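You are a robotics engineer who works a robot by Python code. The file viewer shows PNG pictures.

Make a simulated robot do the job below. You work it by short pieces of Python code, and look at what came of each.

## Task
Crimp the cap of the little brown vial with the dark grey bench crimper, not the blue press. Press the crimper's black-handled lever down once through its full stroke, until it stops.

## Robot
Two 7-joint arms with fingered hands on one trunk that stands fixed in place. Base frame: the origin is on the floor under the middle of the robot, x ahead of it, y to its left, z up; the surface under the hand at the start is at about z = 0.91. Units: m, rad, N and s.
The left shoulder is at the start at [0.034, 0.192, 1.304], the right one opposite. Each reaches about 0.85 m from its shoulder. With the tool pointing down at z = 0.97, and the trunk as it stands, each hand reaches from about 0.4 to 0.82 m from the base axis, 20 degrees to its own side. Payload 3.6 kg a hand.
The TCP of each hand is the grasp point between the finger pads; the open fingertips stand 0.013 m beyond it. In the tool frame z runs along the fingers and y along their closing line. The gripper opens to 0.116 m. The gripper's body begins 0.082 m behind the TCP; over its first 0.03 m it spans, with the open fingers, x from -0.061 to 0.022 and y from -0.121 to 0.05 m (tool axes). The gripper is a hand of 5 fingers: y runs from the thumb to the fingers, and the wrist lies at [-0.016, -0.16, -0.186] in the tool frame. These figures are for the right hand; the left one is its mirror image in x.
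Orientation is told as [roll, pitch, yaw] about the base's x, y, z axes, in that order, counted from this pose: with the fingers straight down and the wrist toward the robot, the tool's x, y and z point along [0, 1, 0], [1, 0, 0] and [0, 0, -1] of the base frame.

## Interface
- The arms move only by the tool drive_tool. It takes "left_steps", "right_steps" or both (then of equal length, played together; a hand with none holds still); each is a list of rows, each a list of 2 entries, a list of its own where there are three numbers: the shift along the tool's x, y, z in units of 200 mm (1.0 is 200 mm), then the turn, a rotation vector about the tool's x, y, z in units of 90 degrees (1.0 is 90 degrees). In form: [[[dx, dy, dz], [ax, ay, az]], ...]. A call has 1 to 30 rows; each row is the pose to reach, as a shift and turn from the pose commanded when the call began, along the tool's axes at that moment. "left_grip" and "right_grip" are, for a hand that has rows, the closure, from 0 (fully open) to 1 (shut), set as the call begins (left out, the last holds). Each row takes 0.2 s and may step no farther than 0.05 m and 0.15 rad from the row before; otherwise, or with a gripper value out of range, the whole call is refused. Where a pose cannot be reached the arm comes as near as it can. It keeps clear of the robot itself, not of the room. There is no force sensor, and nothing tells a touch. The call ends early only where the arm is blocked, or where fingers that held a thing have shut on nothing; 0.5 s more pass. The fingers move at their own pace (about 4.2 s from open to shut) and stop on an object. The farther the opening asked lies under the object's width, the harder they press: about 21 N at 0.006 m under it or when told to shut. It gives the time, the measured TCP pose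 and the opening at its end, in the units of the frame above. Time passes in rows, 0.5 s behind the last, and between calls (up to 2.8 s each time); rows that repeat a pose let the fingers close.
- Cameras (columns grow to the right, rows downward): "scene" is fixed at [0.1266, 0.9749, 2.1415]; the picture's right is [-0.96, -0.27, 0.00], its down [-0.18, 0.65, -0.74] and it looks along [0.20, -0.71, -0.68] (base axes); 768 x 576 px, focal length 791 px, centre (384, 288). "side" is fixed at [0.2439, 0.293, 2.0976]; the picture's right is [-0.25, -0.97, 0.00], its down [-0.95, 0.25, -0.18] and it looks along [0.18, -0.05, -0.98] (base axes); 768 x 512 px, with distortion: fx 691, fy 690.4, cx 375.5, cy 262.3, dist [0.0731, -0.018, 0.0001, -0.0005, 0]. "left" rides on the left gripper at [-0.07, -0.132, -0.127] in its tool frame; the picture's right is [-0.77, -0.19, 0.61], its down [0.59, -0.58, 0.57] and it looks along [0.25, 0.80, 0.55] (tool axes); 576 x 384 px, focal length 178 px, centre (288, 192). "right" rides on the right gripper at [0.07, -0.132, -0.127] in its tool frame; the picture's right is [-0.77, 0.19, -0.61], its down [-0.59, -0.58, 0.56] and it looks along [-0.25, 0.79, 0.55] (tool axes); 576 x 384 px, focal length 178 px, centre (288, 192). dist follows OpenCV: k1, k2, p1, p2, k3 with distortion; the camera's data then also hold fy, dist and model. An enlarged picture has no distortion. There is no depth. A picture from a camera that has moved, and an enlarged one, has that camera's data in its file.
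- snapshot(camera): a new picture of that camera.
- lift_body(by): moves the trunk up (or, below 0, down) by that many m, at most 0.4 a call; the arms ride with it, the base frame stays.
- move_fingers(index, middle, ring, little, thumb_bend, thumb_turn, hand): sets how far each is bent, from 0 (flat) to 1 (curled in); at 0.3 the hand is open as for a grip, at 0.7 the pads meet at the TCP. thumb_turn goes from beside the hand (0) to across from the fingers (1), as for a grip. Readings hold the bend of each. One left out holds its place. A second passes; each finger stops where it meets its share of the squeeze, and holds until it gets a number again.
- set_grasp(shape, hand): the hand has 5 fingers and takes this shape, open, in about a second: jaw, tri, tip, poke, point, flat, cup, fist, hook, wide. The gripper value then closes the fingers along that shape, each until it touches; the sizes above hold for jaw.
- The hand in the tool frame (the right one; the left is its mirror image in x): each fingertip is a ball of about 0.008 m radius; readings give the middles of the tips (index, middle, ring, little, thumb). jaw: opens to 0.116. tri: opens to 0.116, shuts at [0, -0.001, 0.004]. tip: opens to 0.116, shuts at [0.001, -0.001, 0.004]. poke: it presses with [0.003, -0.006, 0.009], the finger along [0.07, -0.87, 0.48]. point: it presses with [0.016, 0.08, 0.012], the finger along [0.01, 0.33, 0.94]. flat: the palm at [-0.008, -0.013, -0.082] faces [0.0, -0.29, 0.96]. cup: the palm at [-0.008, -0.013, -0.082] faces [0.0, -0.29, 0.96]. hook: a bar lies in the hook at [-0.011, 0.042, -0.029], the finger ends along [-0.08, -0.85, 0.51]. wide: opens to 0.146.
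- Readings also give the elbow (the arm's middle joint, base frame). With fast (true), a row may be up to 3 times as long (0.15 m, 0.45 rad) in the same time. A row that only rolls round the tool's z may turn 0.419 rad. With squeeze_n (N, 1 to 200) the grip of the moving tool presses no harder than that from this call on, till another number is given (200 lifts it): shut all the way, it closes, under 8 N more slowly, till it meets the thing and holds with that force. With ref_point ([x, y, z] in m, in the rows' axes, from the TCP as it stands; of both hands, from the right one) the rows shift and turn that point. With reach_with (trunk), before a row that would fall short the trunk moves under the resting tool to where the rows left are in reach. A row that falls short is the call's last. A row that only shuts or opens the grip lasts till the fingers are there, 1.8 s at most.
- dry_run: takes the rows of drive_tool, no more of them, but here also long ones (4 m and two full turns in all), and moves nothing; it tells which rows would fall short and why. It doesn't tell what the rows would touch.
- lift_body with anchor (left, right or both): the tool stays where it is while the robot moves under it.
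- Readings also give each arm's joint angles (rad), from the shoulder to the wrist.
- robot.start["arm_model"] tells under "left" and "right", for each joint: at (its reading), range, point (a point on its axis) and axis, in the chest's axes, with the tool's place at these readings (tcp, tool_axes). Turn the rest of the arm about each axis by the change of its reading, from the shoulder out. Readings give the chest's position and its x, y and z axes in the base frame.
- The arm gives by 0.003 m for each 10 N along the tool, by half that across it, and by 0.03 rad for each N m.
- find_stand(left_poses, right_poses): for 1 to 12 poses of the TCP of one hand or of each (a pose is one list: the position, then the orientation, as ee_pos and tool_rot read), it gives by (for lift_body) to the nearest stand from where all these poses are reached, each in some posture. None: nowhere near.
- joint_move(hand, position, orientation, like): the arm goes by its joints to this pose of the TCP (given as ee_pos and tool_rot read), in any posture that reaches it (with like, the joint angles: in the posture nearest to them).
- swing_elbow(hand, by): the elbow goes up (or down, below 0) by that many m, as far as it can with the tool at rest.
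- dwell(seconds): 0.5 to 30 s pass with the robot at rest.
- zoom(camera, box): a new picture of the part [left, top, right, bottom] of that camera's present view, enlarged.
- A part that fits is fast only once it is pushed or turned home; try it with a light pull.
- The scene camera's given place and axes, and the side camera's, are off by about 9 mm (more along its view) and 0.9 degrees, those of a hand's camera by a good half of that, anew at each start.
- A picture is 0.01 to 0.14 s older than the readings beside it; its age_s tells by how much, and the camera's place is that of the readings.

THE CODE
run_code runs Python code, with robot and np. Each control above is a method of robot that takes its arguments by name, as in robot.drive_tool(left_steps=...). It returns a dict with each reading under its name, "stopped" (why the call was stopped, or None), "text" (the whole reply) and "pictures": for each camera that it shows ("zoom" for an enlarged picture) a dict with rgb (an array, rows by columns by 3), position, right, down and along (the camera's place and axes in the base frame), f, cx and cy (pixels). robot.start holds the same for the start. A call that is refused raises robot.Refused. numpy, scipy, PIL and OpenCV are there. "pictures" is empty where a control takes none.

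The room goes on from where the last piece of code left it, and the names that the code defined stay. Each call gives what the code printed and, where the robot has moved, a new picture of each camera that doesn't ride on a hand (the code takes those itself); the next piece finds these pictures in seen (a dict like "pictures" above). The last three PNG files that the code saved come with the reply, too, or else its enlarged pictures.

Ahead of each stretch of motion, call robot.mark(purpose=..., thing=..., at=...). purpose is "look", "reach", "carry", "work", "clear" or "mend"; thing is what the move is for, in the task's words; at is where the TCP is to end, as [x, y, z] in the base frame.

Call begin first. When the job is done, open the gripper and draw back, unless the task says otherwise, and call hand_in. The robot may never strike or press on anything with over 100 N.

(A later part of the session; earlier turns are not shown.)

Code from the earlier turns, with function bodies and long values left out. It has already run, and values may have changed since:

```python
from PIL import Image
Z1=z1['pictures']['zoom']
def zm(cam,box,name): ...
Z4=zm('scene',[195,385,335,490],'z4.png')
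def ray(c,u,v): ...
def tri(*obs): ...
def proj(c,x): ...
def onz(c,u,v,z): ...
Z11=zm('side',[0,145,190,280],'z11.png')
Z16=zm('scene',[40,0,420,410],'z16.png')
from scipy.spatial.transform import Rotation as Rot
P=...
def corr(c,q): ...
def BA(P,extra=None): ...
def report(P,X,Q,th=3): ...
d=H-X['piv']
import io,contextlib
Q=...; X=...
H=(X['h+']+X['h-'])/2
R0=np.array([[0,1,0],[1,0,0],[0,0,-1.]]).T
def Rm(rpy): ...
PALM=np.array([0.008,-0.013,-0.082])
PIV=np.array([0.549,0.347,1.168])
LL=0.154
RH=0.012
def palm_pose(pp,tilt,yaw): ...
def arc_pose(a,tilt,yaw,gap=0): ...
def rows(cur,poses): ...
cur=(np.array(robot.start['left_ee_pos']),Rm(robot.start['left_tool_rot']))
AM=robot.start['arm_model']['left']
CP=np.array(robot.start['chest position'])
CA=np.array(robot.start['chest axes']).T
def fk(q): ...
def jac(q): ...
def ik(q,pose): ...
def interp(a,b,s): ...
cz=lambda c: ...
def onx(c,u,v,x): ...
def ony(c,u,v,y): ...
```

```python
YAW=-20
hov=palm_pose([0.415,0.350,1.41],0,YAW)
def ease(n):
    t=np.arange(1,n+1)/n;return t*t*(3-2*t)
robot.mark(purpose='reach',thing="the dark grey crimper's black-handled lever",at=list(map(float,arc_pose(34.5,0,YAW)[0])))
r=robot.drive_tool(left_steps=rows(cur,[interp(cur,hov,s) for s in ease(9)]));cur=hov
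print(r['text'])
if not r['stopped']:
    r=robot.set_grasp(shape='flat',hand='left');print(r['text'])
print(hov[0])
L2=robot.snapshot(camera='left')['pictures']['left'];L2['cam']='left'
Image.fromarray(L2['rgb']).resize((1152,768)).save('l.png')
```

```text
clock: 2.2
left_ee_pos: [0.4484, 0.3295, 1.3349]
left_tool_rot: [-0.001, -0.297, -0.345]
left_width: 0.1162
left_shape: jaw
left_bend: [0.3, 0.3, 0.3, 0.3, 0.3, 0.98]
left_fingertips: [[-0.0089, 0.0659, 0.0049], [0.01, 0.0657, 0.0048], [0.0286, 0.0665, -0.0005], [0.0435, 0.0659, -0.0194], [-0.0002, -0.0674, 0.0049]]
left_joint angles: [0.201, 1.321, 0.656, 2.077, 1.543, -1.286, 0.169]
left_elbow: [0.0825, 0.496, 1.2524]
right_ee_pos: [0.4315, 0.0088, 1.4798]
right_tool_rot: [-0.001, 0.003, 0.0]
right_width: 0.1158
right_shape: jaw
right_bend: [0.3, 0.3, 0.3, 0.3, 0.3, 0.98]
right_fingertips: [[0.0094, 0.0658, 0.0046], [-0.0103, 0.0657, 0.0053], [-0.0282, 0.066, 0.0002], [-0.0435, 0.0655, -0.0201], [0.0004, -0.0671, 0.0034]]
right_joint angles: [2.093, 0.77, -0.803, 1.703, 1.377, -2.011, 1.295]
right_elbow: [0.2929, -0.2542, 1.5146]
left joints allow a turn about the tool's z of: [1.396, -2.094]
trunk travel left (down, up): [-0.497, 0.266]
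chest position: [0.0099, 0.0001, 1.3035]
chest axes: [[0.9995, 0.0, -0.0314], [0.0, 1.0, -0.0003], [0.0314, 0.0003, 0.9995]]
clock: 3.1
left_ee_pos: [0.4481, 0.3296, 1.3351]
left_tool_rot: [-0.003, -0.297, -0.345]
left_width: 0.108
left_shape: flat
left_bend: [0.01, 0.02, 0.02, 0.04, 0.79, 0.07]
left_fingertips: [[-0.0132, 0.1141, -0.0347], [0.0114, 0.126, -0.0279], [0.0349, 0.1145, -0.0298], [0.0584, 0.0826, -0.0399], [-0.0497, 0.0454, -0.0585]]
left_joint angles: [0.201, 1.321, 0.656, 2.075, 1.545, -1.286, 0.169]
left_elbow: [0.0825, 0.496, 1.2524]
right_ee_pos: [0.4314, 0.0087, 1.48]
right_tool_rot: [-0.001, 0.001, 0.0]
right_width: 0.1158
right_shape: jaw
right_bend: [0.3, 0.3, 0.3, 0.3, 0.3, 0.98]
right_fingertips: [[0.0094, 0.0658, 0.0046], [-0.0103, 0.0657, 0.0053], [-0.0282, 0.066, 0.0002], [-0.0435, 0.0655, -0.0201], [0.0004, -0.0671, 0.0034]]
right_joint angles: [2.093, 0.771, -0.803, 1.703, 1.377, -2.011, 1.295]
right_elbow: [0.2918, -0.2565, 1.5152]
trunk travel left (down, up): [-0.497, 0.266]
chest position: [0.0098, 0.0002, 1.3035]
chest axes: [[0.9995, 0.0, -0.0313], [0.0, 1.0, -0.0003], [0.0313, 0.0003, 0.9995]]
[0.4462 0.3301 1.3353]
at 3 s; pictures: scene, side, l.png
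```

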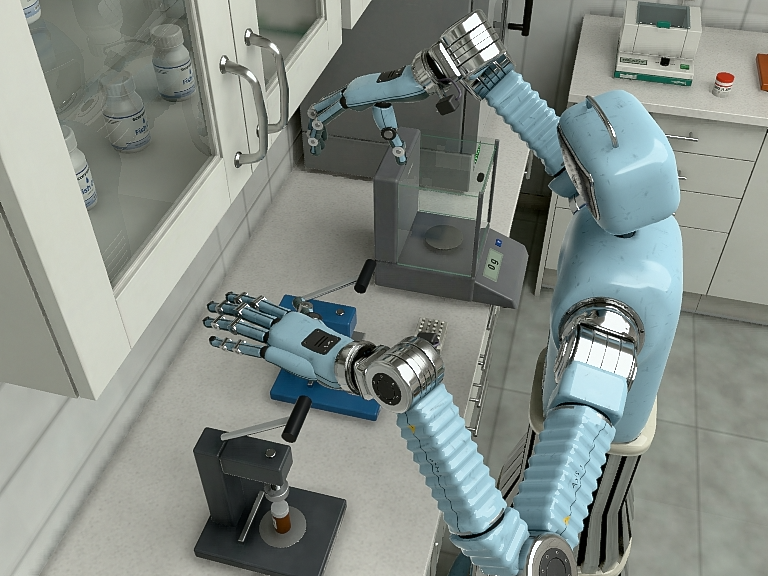

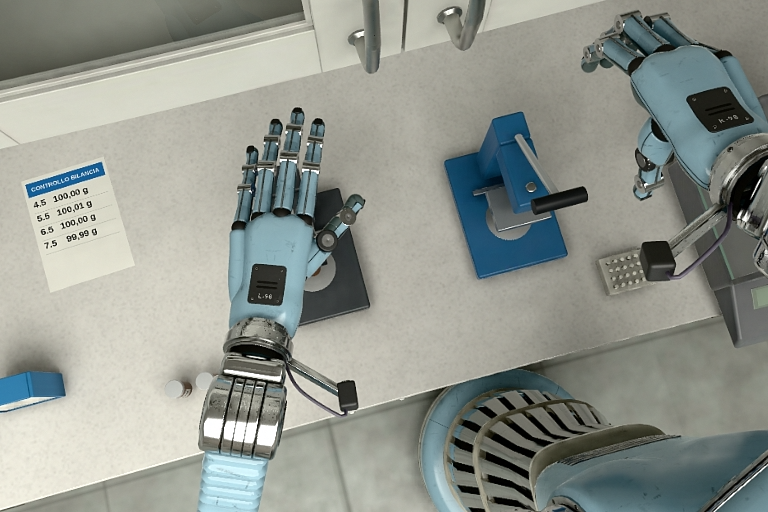

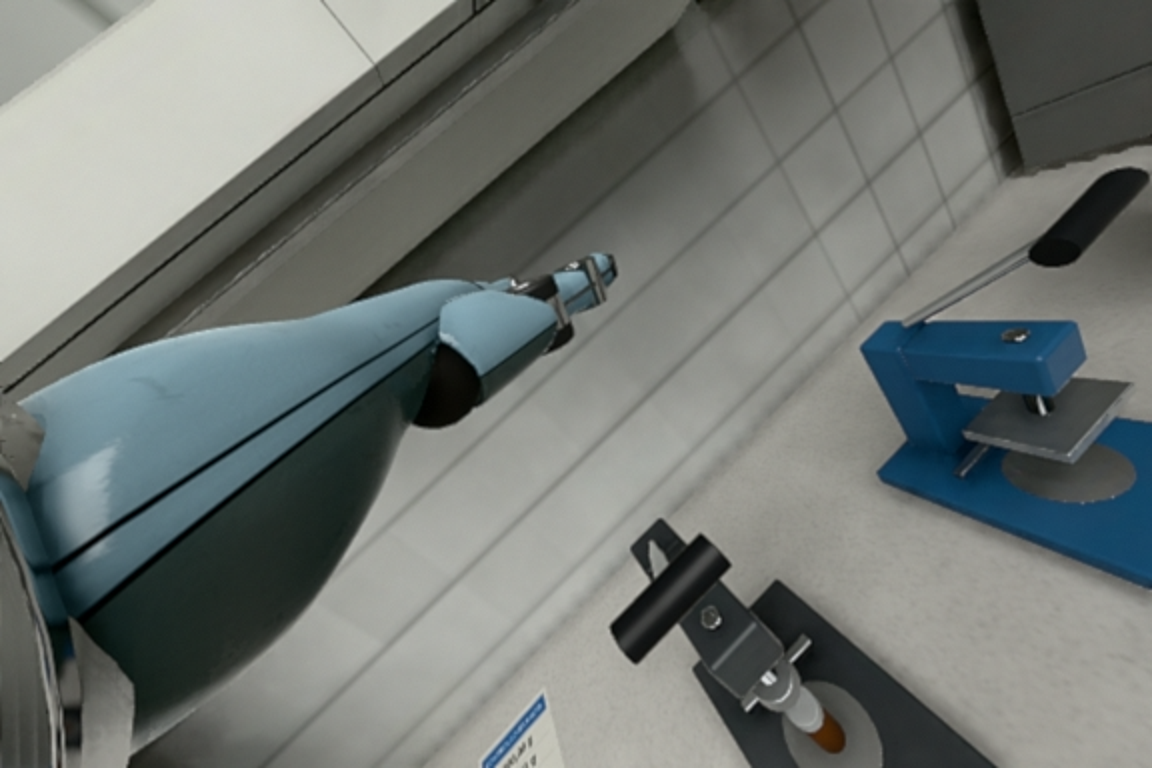

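```python
from PIL import ImageDraw
def meas(r): return np.array(r['left_ee_pos']),Rm(r['left_tool_rot'])
def zo(cam,box,name,pts=()):
    z=robot.zoom(camera=cam,box=box)['pictures']['zoom'];z['cam']=cam
    im=Image.fromarray(z['rgb']);D=ImageDraw.Draw(im)
    for p in pts:
        u,v=proj(cz(z),p);D.ellipse([u-2,v-2,u+2,v+2],outline='red')
    im.save(name);return z
pm,Rq=meas(r)
hp=[pm+Rq@PALM]+[pm+Rq@np.array(t) for t in r['left_fingertips']]
Z17=zo('left',[285,250,455,384],'a.png',[X[k] for k in X])
Z18=zo('side',[190,95,400,350],'b.png',hp)
Z19=zo('scene',[190,275,400,450],'c.png',hp)
print(np.array(hp))
```

```text
[[0.4166 0.3497 1.4097]
 [0.5368 0.2838 1.4017]
 [0.5577 0.3024 1.3986]
 [0.5548 0.3284 1.397 ]
 [0.5313 0.3619 1.3973]
 [0.4561 0.2741 1.4045]]
at 3 s; pictures: a.png, b.png, c.png
```

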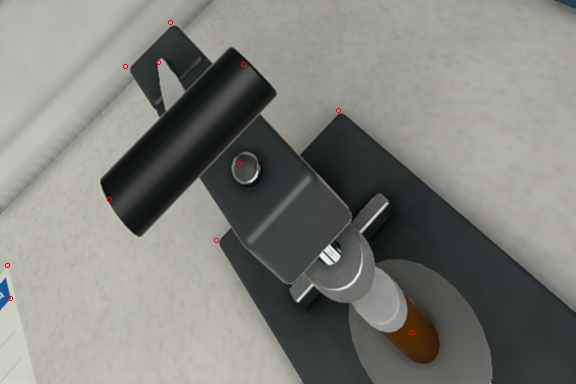

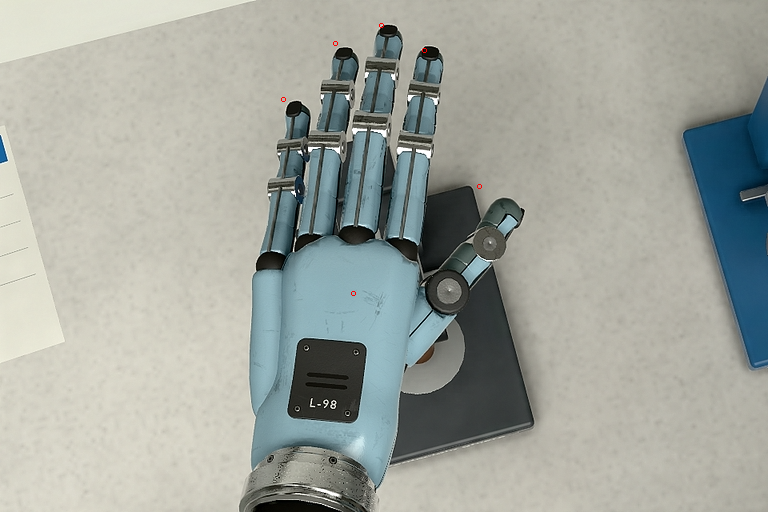

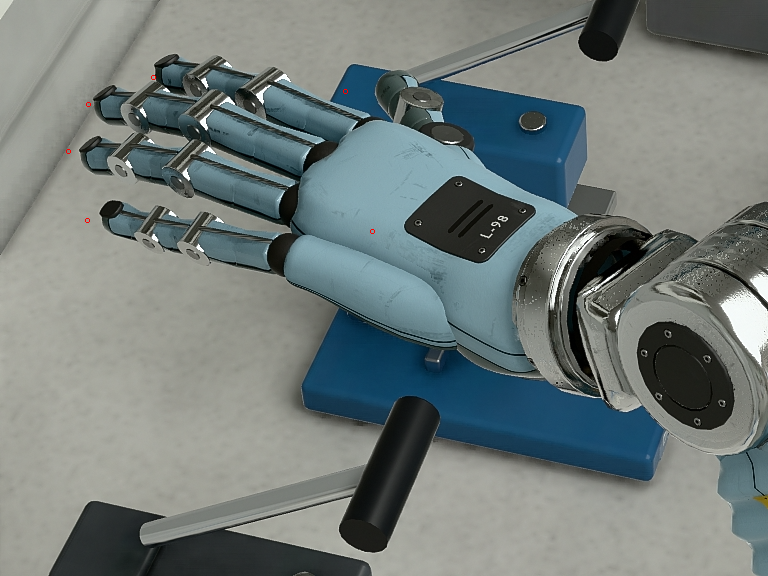

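```python
P['h+'].append((Z17,120,209));P['h-'].append((Z17,255,70));P['ram'].append((Z17,246,166));P['piv'].append((Z17,164,64))
P['cfl'].append((Z17,131,69));P['cfr'].append((Z17,176,25));P['bfl'].append((Z17,220,243));P['bfr'].append((Z17,342,113))
P['pap1'].append((L2,546/2,689/2));P['Bfl'].append((L2,878/2,473/2));P['Bh+'].append((L2,1053/2,252/2));P['Bpiv'].append((L2,908/2,322/2));P['Bcfl'].append((L2,861/2,347/2))
X,Q=BA(P,extra=lambda X,Q:[(X['pap1'][2]-0.912)/0.008]);report(P,X,Q)
H=(X['h+']+X['h-'])/2;d=H-X['piv'];print(H,np.linalg.norm(d),np.degrees(np.arctan2(d[2],-d[0])))
print('r',np.hypot(139-101,236-183)/2/Z17['f']*((X['h+']-Z17['position'])@Z17['along']))
c=cz(L2);print(c['position'])
for n,u,v in [('thumb base',455,422),('thumb mid',568,340),('heel',330,580),('heel2',380,500),('heel3',240,680),('tip',612,278)]:
    p,dd=ray(c,u/2,v/2);print(n,dd,[(p+dd*t).round(3) for t in (0.07,0.1,0.14)])
```

```text
rms 0.6144937827015285 3.688500426158915
scene [-0.0011  0.0111 -0.0078 -0.0012  0.0044  0.0079]
side [-0.0005  0.0002  0.0011  0.0048 -0.0028  0.0072]
left [-0.0018  0.0025  0.0086 -0.0024 -0.0015  0.0007]
right [ 0.0022  0.0029 -0.0038 -0.0034 -0.0034 -0.0013]
h+ [0.4244 0.3829 1.2497] [0.0021 0.0024 0.0026]
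h- [0.4243 0.3138 1.2488] [0.0021 0.0024 0.0026]
piv [0.5522 0.3476 1.1612] [0.0026 0.0026 0.0028]
ram [0.4752 0.3476 1.1495] [0.0024 0.0025 0.0029]
bnr [0.3878 0.2696 0.9374] [0.0025 0.0028 0.0037]
bnl [0.3884 0.4254 0.938 ] [0.0027 0.0027 0.0037]
bfl [0.6024 0.4252 0.9383] [0.0032 0.0029 0.0037]
bfr [0.6025 0.2695 0.9379] [0.0032 0.003  0.0037]
anv [0.4745 0.3476 0.9402] [0.0027 0.0027 0.0038]
cfl [0.5913 0.3704 1.1442] [0.0028 0.0027 0.003 ]
cfr [0.5921 0.3244 1.1424] [0.0028 0.0027 0.003 ]
Bfl [0.6019 0.0772 0.9379] [0.0032 0.0034 0.0037]
Bnl [0.3863 0.0776 0.9384] [0.0025 0.0031 0.0037]
Bnr [ 0.3874 -0.0775  0.9379] [0.0025 0.0036 0.0037]
Bcfr [ 0.5916 -0.0233  1.1126] [0.003  0.0034 0.0035]
Bcfl [0.5908 0.0232 1.1137] [0.0029 0.0032 0.0034]
Bpiv [0.5511 0.0006 1.1314] [0.0027 0.0032 0.0033]
Bh+ [0.4241 0.0353 1.2186] [0.0019 0.0028 0.0027]
Bh- [ 0.4237 -0.033   1.2202] [0.0023 0.0032 0.0033]
pap1 [0.7742 0.6593 0.9081] [0.0043 0.0038 0.0045]
pap2 [0.7646 0.8057 0.9079] [0.0044 0.0043 0.0046]
pap3 [0.5662 0.6454 0.9082] [0.0035 0.0034 0.0046]
pap4 [0.7399 0.6631 0.9084] [0.0042 0.0038 0.0046]
v1 [0.3367 0.6067 0.9679] [0.0041 0.0095 0.0322]
v2 [0.3358 0.5552 0.9748] [0.004  0.0077 0.031 ]
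cab1 [0.5148 0.2706 1.5498] [0.0022 0.0024 0.0024]
cab2 [0.5145 0.1296 1.5495] [0.0023 0.0025 0.0025]
cab3 [0.5148 0.5251 1.5501] [0.0023 0.0026 0.0026]
  res h+ left [5.5328 1.6823]
  res Bnl side [4.0534 1.3579]
[0.4244 0.3484 1.2493] 0.15524758772294373 34.57740681226889
r 0.01226202374124726
[0.2785 0.3231 1.4151]
thumb base [ 0.9629  0.2256 -0.1482] [array([0.346, 0.339, 1.405]), array([0.375, 0.346, 1.4  ]), array([0.413, 0.355, 1.394])]
thumb mid [ 0.9697 -0.1472 -0.1948] [array([0.346, 0.313, 1.401]), array([0.375, 0.308, 1.396]), array([0.414, 0.302, 1.388])]
heel [ 0.7797  0.5979 -0.1862] [array([0.333, 0.365, 1.402]), array([0.356, 0.383, 1.396]), array([0.388, 0.407, 1.389])]
heel2 [ 0.8768  0.4567 -0.1503] [array([0.34 , 0.355, 1.405]), array([0.366, 0.369, 1.4  ]), array([0.401, 0.387, 1.394])]
heel3 [ 0.6596  0.7301 -0.1783] [array([0.325, 0.374, 1.403]), array([0.344, 0.396, 1.397]), array([0.371, 0.425, 1.39 ])]
tip [ 0.929  -0.3408 -0.1445] [array([0.343, 0.299, 1.405]), array([0.371, 0.289, 1.401]), array([0.409, 0.275, 1.395])]
at 3 s; pictures: none, as the robot has not moved
```

```python
PIV=np.array([0.552,0.348,1.161]);LL=0.155;A0=34.6
def press_pose(a,gap=0):
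    tilt=4+(A0-a)*10/A0
    p,Rr=arc_pose(a,tilt,YAW,gap)
    roll=RH*np.radians((A0-a)-(tilt-4))
    return p+np.array([-roll-0.001,-0.008,0]),Rr
pre=press_pose(A0,0.012)
ps=[interp(cur,pre,s) for s in (0.08,0.28,0.54,0.77,0.92,1.0)]+[press_pose(A0,0.005)]+[press_pose(a) for a in np.linspace(A0-0.7,7,11)]
robot.mark(purpose='reach',thing="the crimper's black-handled lever",at=list(map(float,press_pose(A0)[0])))
print(robot.dry_run(left_steps=rows(cur,ps))['text'])
robot.mark(purpose='work',thing="the crimper's black-handled lever",at=list(map(float,press_pose(0)[0])))
r=robot.drive_tool(left_steps=rows(cur,ps));cur=ps[-1]
def st(r):
    pm,Rq=meas(r);print('stopped',r['stopped'],'t',r['clock'],'tcp',pm,'err',pm-cur[0],'roterr',Rot.from_matrix(Rq@cur[1].T).as_rotvec(),'palm',pm+Rq@PALM,'palm err',pm+Rq@PALM-cur[0]-cur[1]@PALM)
    print(r['left_bend'],r['left_joint angles'],r['left_elbow']);print(np.array([pm+Rq@np.array(t) for t in r['left_fingertips']]))
st(r)
Za=zo('scene',[170,380,370,576],'a.png')
L3=robot.snapshot(camera='left')['pictures']['left'];L3['cam']='left'
Image.fromarray(L3['rgb']).resize((1152,768)).save('l.png')
Zb=zo('right',[0,145,150,295],'b.png')
```

```text
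every row is in reach
left fingertips at the last pose, as now bent (base frame): [[0.51, 0.274, 1.212], [0.532, 0.293, 1.21], [0.529, 0.319, 1.207], [0.507, 0.352, 1.201], [0.43, 0.264, 1.199]]
stopped None t 7.2 tcp [0.4342 0.3147 1.1284] err [-0.0016 -0.0012  0.0024] roterr [ 0.0172 -0.0039  0.0067] palm [0.3887 0.3382 1.1943] palm err [-0.002  -0.0027  0.0026]
[0.01, 0.0, 0.0, 0.0, 0.69, 0.0] [-0.253, 0.681, 0.524, 2.274, 1.272, -0.843, -0.328] [-0.0287, 0.3994, 1.0771]
[[0.5092 0.2739 1.209 ]
 [0.5298 0.2912 1.2172]
 [0.5265 0.3183 1.2167]
 [0.504  0.3526 1.2111]
 [0.4313 0.2669 1.2063]]
at 7 s; pictures: scene, side, a.png, l.png, b.png
```

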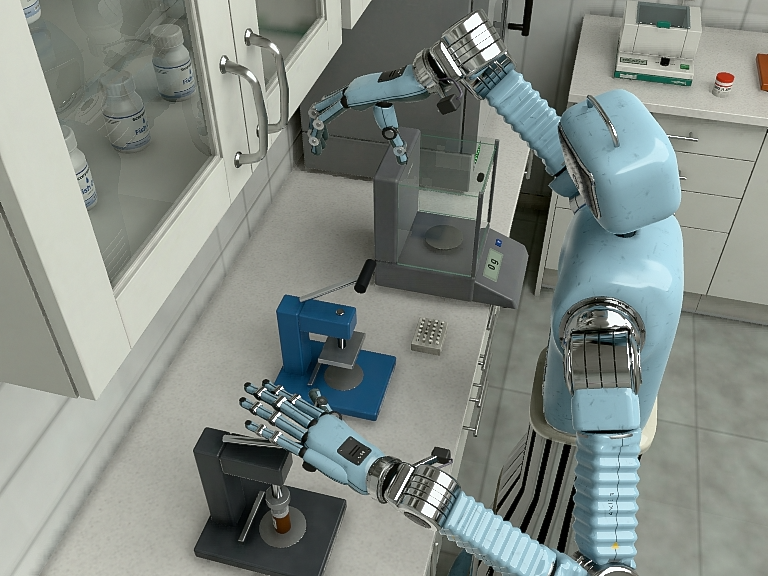

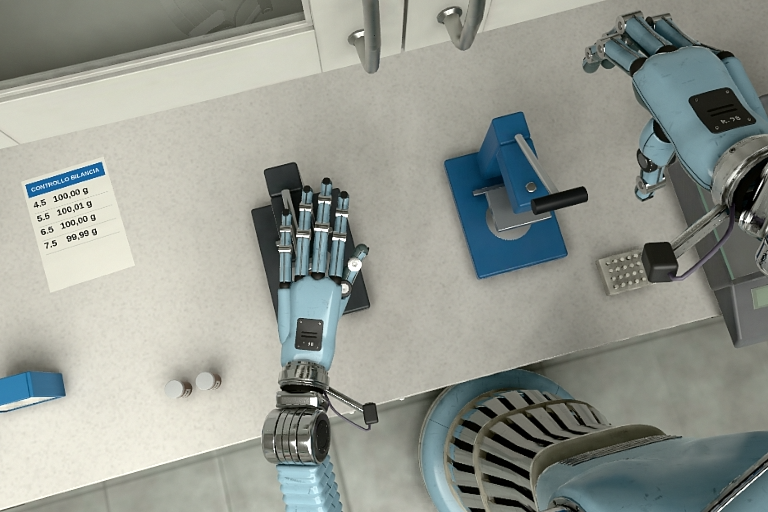

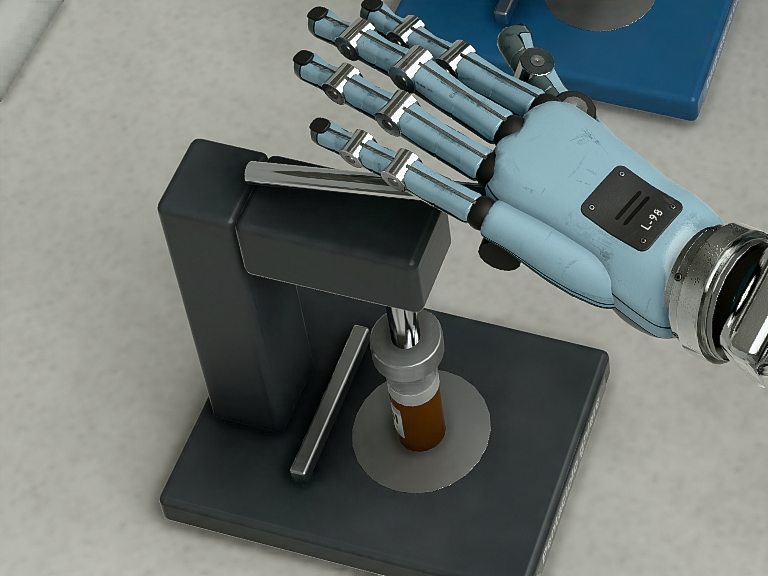

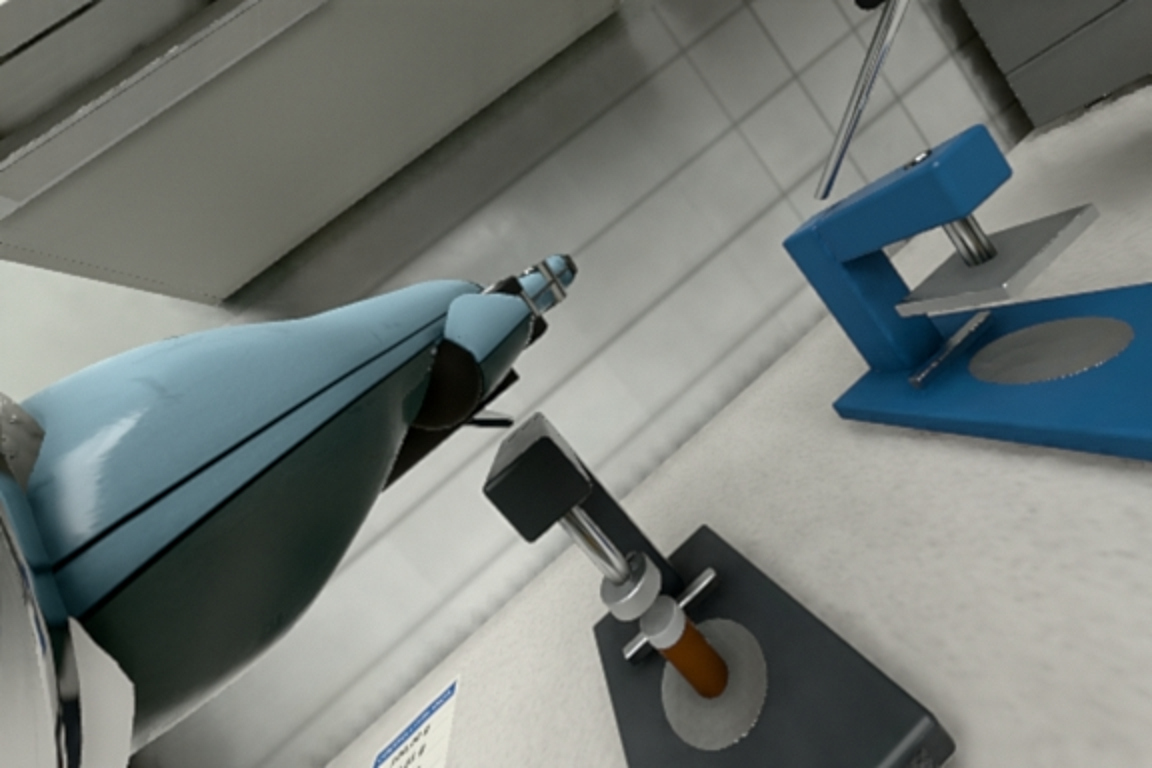

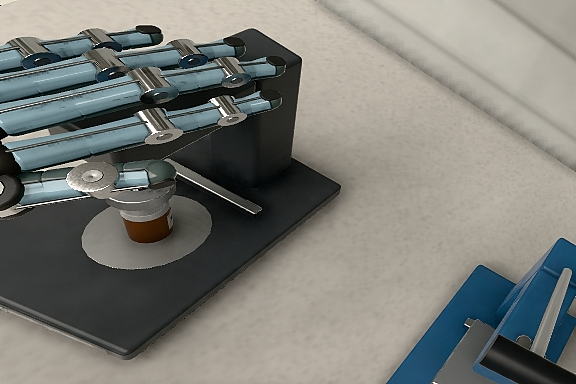

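```python
Zc=zo('left',[225,170,395,380],'a.png')
Zd=zo('scene',[245,450,345,545],'b.png')
h=ony(cz(Za),500,254,0.383);print(h,np.degrees(np.arctan2(h[2]-PIV[2],PIV[0]-h[0])),np.hypot(h[2]-PIV[2],PIV[0]-h[0]))
print('head lower rim before',ony(cz(Z1),401,358,0.3476+0.018),'now',ony(cz(Za),404,381,0.3476+0.018))
print('cap',ony(cz(Z1),412,373,0.3476))
```

```text
[0.3982 0.383  1.1919] 11.36824970946024 0.15687962721704382
head lower rim before [0.4706 0.3656 1.045 ] now [0.4712 0.3656 1.0222]
cap [0.4754 0.3476 1.0004]
at 7 s; pictures: a.png, b.png
```

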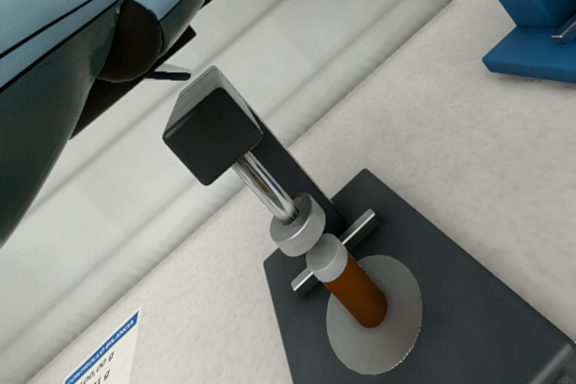

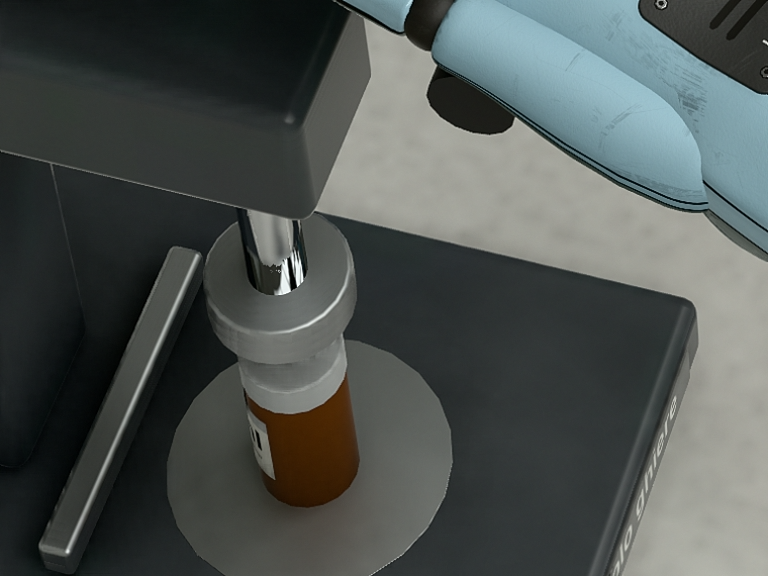

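```python
A1=11.4;base=cur
def rig(a):
    Rr=Rot.from_rotvec([0,-np.radians(A1-a),0]).as_matrix()
    return PIV+Rr@(base[0]-PIV),Rr@base[1]
print(rig(-10.5)[0]+rig(-10.5)[1]@PALM)
ps=[rig(a) for a in (9.5,6.7,3.9,1.1,-1.5,-3.9,-6,-7.8,-9.3,-10.5)]
t=robot.dry_run(left_steps=rows(cur,ps+[rig(-14),rig(-18)]))['text'];print(t)
if t.startswith('every row'):
    robot.mark(purpose='work',thing="the crimper's black-handled lever",at=list(map(float,rig(-13)[0])))
    r=robot.drive_tool(left_steps=rows(cur,ps));cur=ps[-1];st(r)
    Za=zo('scene',[170,380,370,576],'a.png')
    Zc=zo('left',[195,160,395,384],'b.png')
    Zd=zo('scene',[245,450,345,545],'c.png')
```

```text
[0.3909 0.3409 1.1293]
every row is in reach
left fingertips at the last pose, as now bent (base frame): [[0.494, 0.275, 1.181], [0.508, 0.293, 1.198], [0.507, 0.32, 1.195], [0.49, 0.354, 1.18], [0.428, 0.269, 1.141]]
stopped None t 9.7 tcp [0.4564 0.3146 1.088 ] err [-0.0008 -0.0013  0.0028] roterr [ 0.0158 -0.006   0.0141] palm [0.3895 0.3379 1.1321] palm err [-0.0014 -0.003   0.0028]
[0.01, 0.0, 0.0, 0.0, 0.75, 0.0] [-0.241, 0.321, 0.476, 2.037, 1.778, -0.675, -1.326] [-0.038, 0.3023, 1.0192]
[[0.4956 0.2739 1.1891]
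 [0.5118 0.2909 1.2062]
 [0.5089 0.318  1.2045]
 [0.4901 0.3523 1.1909]
 [0.4268 0.2696 1.1614]]
at 10 s; pictures: scene, side, a.png, b.png, c.png
```

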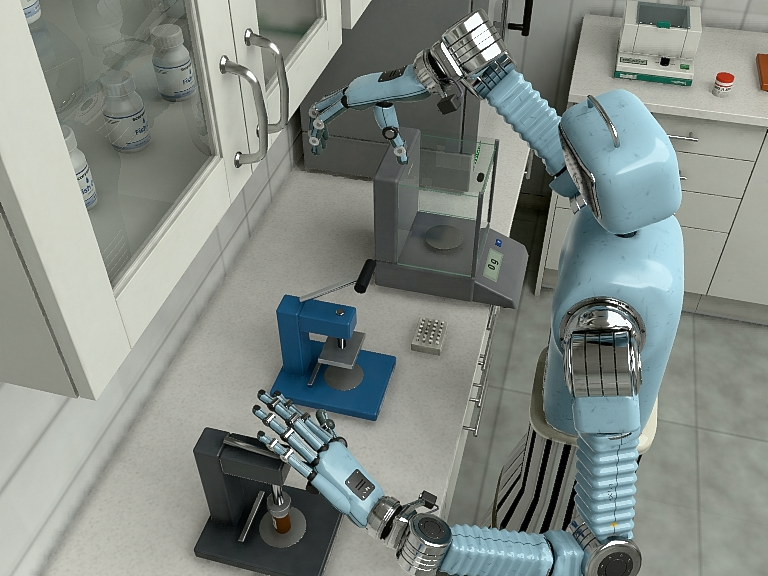

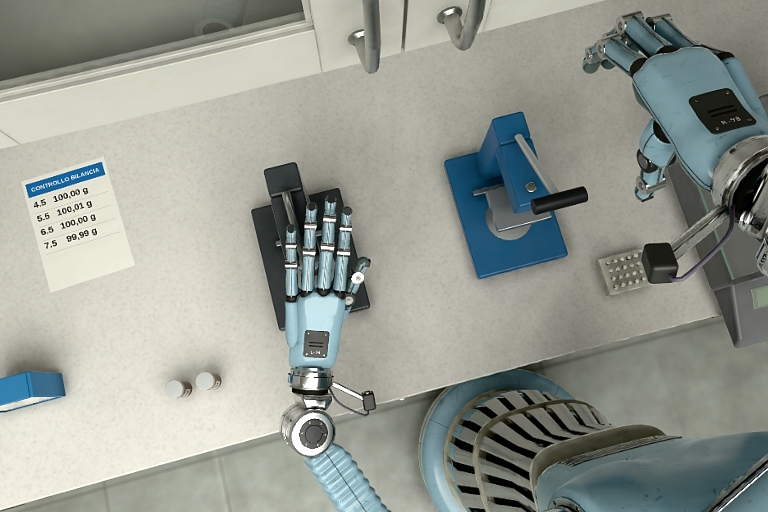

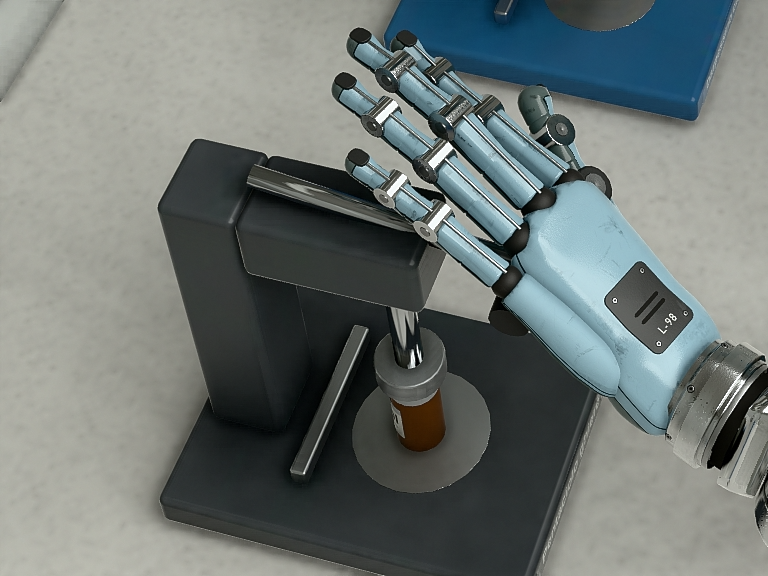

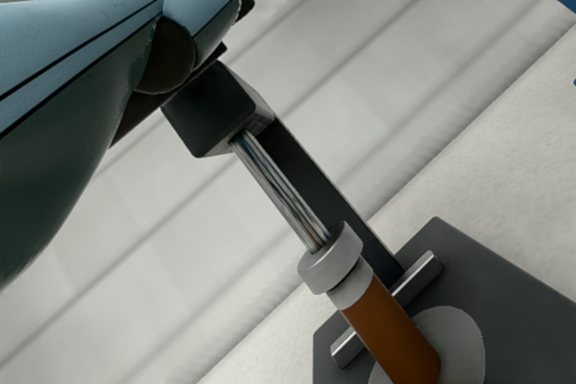

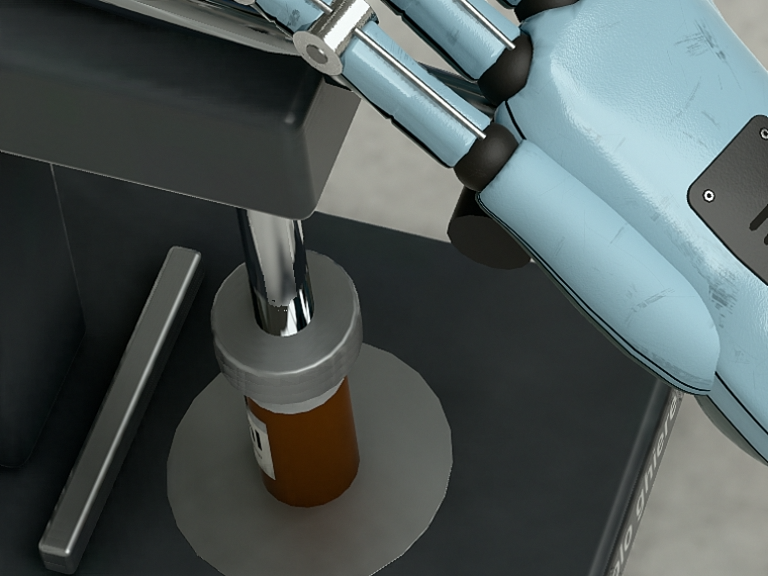

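```python
Zprev=Zd
ps=[rig(a) for a in (-11.5,-12.5,-13.5)]
r=robot.drive_tool(left_steps=rows(cur,ps));cur=ps[-1];st(r)
Zc=zo('left',[195,160,395,384],'b.png')
Zd=zo('scene',[245,450,345,545],'c.png')
```

```text
stopped None t 10.7 tcp [0.4586 0.3148 1.0829] err [-0.0027 -0.0011  0.0026] roterr [ 0.0161 -0.0007  0.0155] palm [0.3897 0.338  1.1238] palm err [-0.0031 -0.0029  0.0029]
[0.01, 0.0, 0.0, 0.0, 0.72, 0.01] [-0.215, 0.267, 0.497, 1.988, 1.848, -0.719, -1.456] [-0.0239, 0.2891, 1.0125]
[[0.493  0.274  1.1857]
 [0.5084 0.291  1.2035]
 [0.5055 0.3181 1.2017]
 [0.4874 0.3524 1.1873]
 [0.4263 0.2688 1.1536]]
at 11 s; pictures: scene, side, b.png, c.png
```

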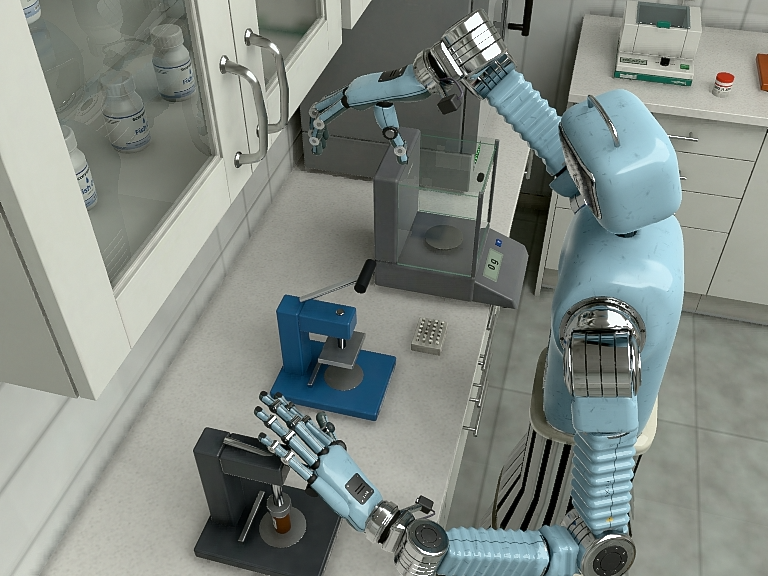

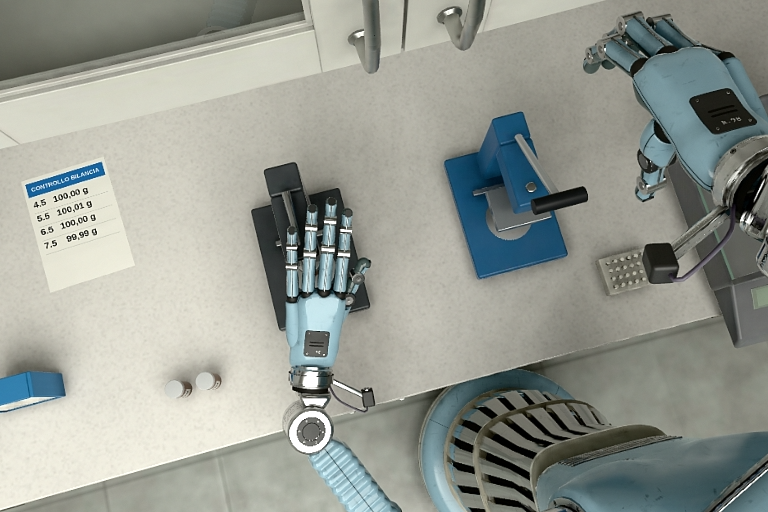

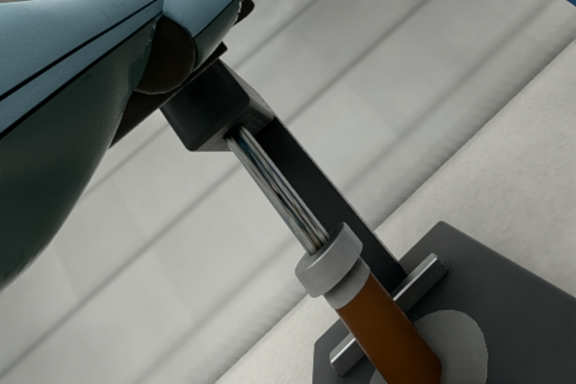

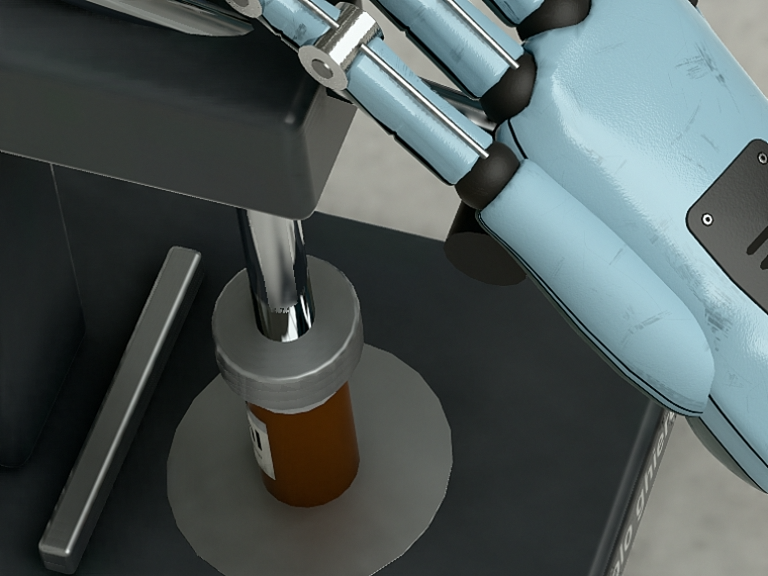

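```python
def rig2(a):
    p,Rr=rig(a);h=PIV+0.156*np.array([-np.cos(np.radians(a)),0,np.sin(np.radians(a))])
    E=Rot.from_rotvec([0,-np.radians(0.5*max(0,-13.5-a)),0]).as_matrix()
    return h+E@(p-h),E@Rr
ps=[rig2(a) for a in (-14.5,-15.5,-16.5)]
r=robot.drive_tool(left_steps=rows(cur,ps));cur=ps[-1];st(r)
Zc=zo('left',[195,160,395,384],'b.png')
Zd=zo('scene',[245,450,345,545],'c.png')
Ze=zo('scene',[215,385,365,500],'d.png')
```

```text
stopped None t 11.8 tcp [0.4619 0.3163 1.0837] err [-0.0048  0.0004  0.0063] roterr [0.0269 0.0066 0.0144] palm [0.3903 0.3392 1.1199] palm err [-0.0049 -0.0016  0.0075]
[0.01, 0.0, 0.0, 0.0, 0.74, 0.01] [-0.176, 0.211, 0.527, 1.936, 1.922, -0.778, -1.6] [-0.0133, 0.2714, 1.002]
[[0.4888 0.2742 1.1881]
 [0.5029 0.2909 1.2072]
 [0.5003 0.318  1.2056]
 [0.4833 0.3526 1.1904]
 [0.4245 0.2696 1.1514]]
at 12 s; pictures: scene, side, b.png, c.png, d.png
```

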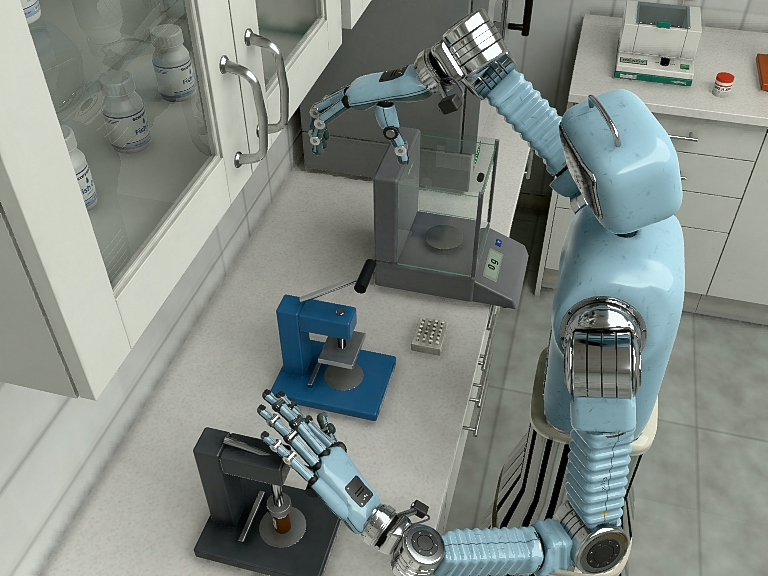

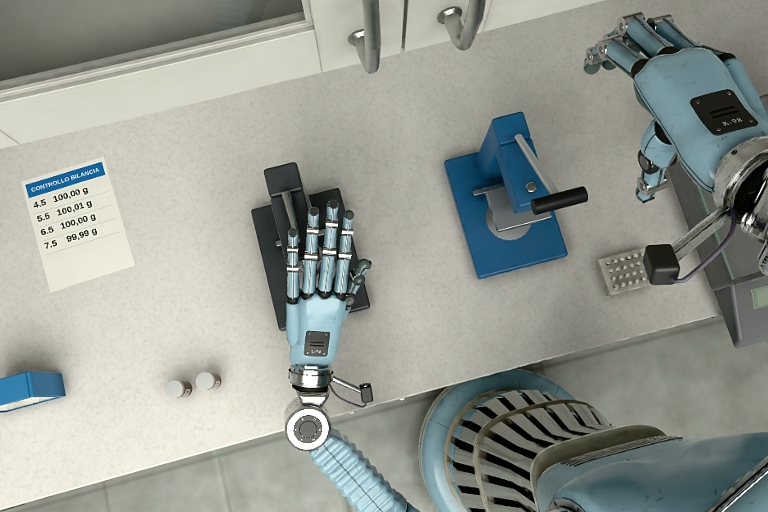

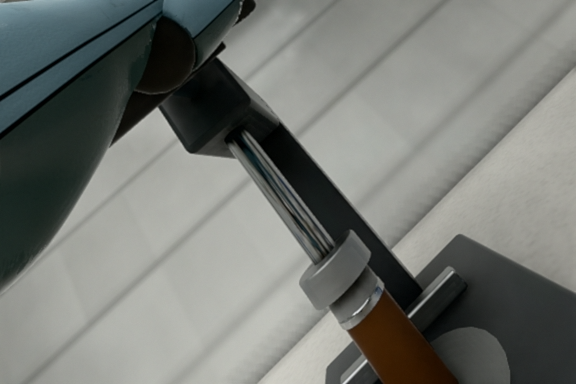

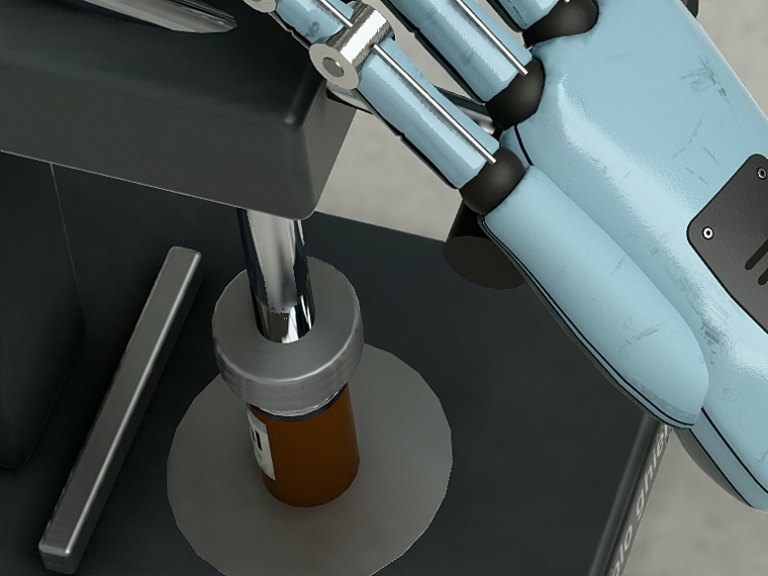

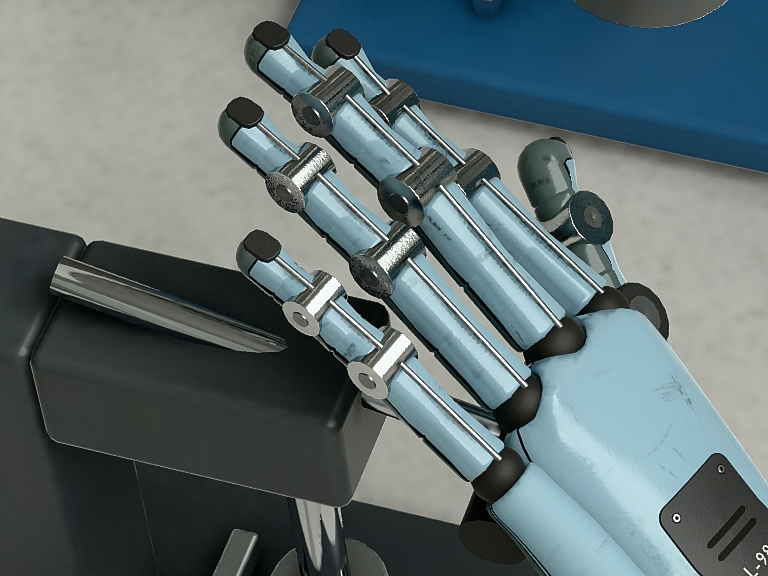

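```python
import cv2
Zp=Zd
ps=[rig2(-17.5)]
r=robot.drive_tool(left_steps=rows(cur,ps));cur=ps[-1];st(r)
Zd=zo('scene',[245,450,345,545],'c.png')
def shift(a,b,box):
    l,t,rr,bb=box;g=lambda z:cv2.cvtColor(z['rgb'],cv2.COLOR_RGB2GRAY)
    m=cv2.matchTemplate(g(b)[t-10:bb+10,l-10:rr+10],g(a)[t:bb,l:rr],cv2.TM_CCOEFF_NORMED);return np.array(cv2.minMaxLoc(m)[3])-10
print('handle px',shift(Zp,Zd,(435,250,500,300)),'ram px',shift(Zp,Zd,(215,320,365,400)))
```

```text
stopped None t 12.5 tcp [0.4649 0.3159 1.0853] err [-0.0036 -0.      0.0088] roterr [0.032  0.0075 0.0123] palm [0.3925 0.3388 1.1198] palm err [-0.0037 -0.002   0.0102]
[0.01, 0.0, 0.0, 0.0, 0.82, 0.0] [-0.18, 0.23, 0.511, 1.918, 1.979, -0.764, -1.66] [-0.013, 0.2767, 1.0043]
[[0.489  0.2731 1.1902]
 [0.5027 0.2897 1.2097]
 [0.5002 0.3169 1.2081]
 [0.4837 0.3516 1.1927]
 [0.425  0.2706 1.1528]]
handle px [0 0] ram px [0 0]
at 12 s; pictures: scene, side, c.png
```

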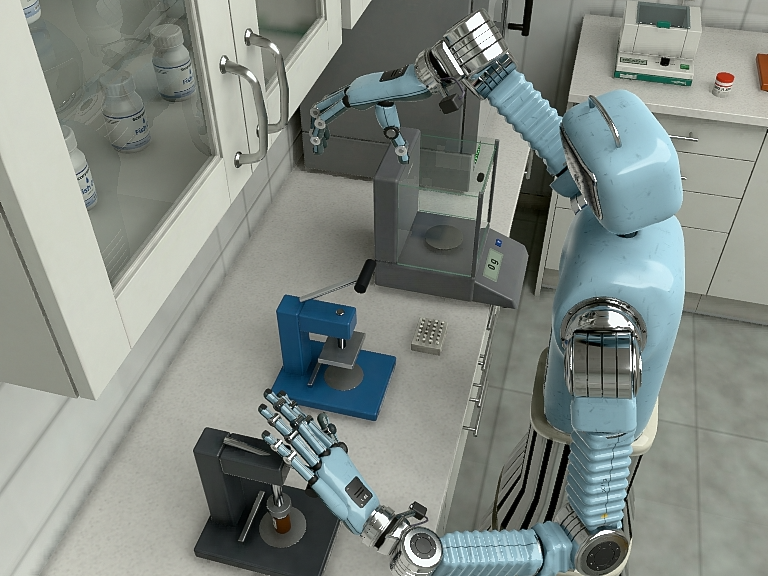

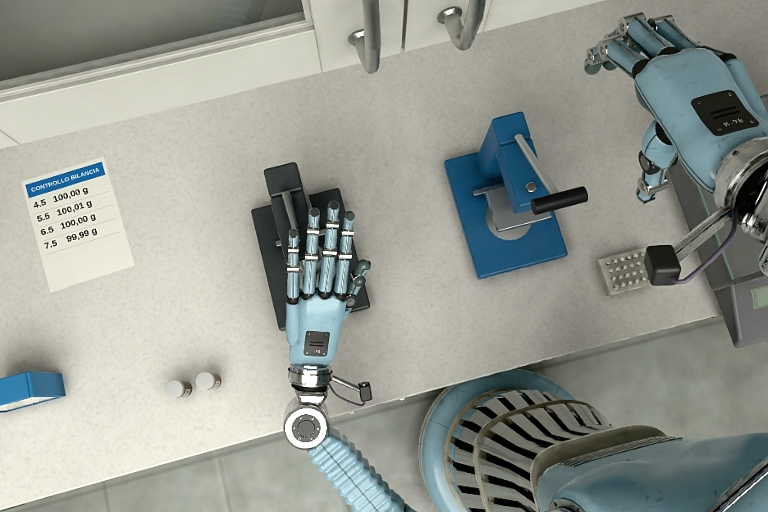

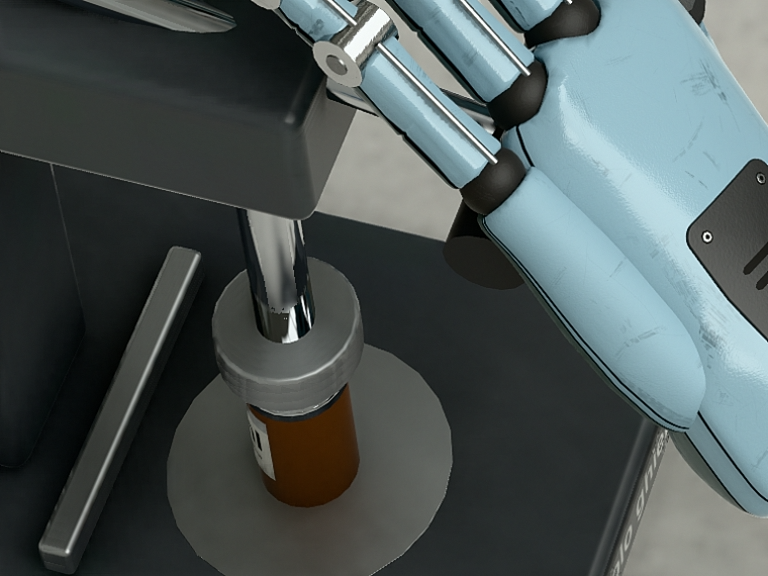

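```python
end=palm_pose([0.35,0.43,1.40],0,YAW)
top=press_pose(A0,0.012)
ctrl=top[0]+np.array([0.01,0,0.09])
ps=[rig2(a) for a in (-15,-11,-5.5,0.5,6,11.4)]+[press_pose(a) for a in (13.5,20,26.5,32.5)]+[top]
for s in (0.13,0.3,0.5,0.7,0.87,0.97,1.0):
    ps.append(((1-s)**2*top[0]+2*s*(1-s)*ctrl+s*s*end[0],interp(top,end,s)[1]))
t=robot.dry_run(left_steps=rows(cur,ps))['text'];print(t)
if t.startswith('every row'):
    robot.mark(purpose='clear',thing="the crimper's black-handled lever",at=list(map(float,end[0])))
    r=robot.drive_tool(left_steps=rows(cur,ps),left_grip=0);cur=ps[-1];st(r);print(r['left_width'])
    Za=zo('scene',[170,380,370,576],'a.png')
    Zd=zo('scene',[245,450,345,545],'c.png')
    Ze=zo('side',[220,150,400,340],'d.png')
```

```text
every row is in reach
left fingertips at the last pose, as now bent (base frame): [[0.47, 0.364, 1.386], [0.493, 0.382, 1.392], [0.49, 0.408, 1.393], [0.468, 0.443, 1.394], [0.397, 0.361, 1.4]]
stopped None t 16.6 tcp [0.3798 0.409  1.3233] err [-0.0014 -0.0011 -0.002 ] roterr [ 0.0012 -0.0023  0.0026] palm [0.3483 0.4287 1.398 ] palm err [-0.0017 -0.0013 -0.002 ]
[0.01, 0.0, 0.0, 0.0, 0.7, 0.0] [-0.131, 1.232, 1.054, 1.995, 1.737, -1.377, -0.105] [0.0164, 0.4936, 1.2221]
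[[0.4678 0.3645 1.384 ]
 [0.4909 0.381  1.3902]
 [0.4877 0.4081 1.3917]
 [0.4648 0.4426 1.3925]
 [0.3947 0.3583 1.3976]]
0.0001
at 17 s; pictures: scene, side, a.png, c.png, d.png
```

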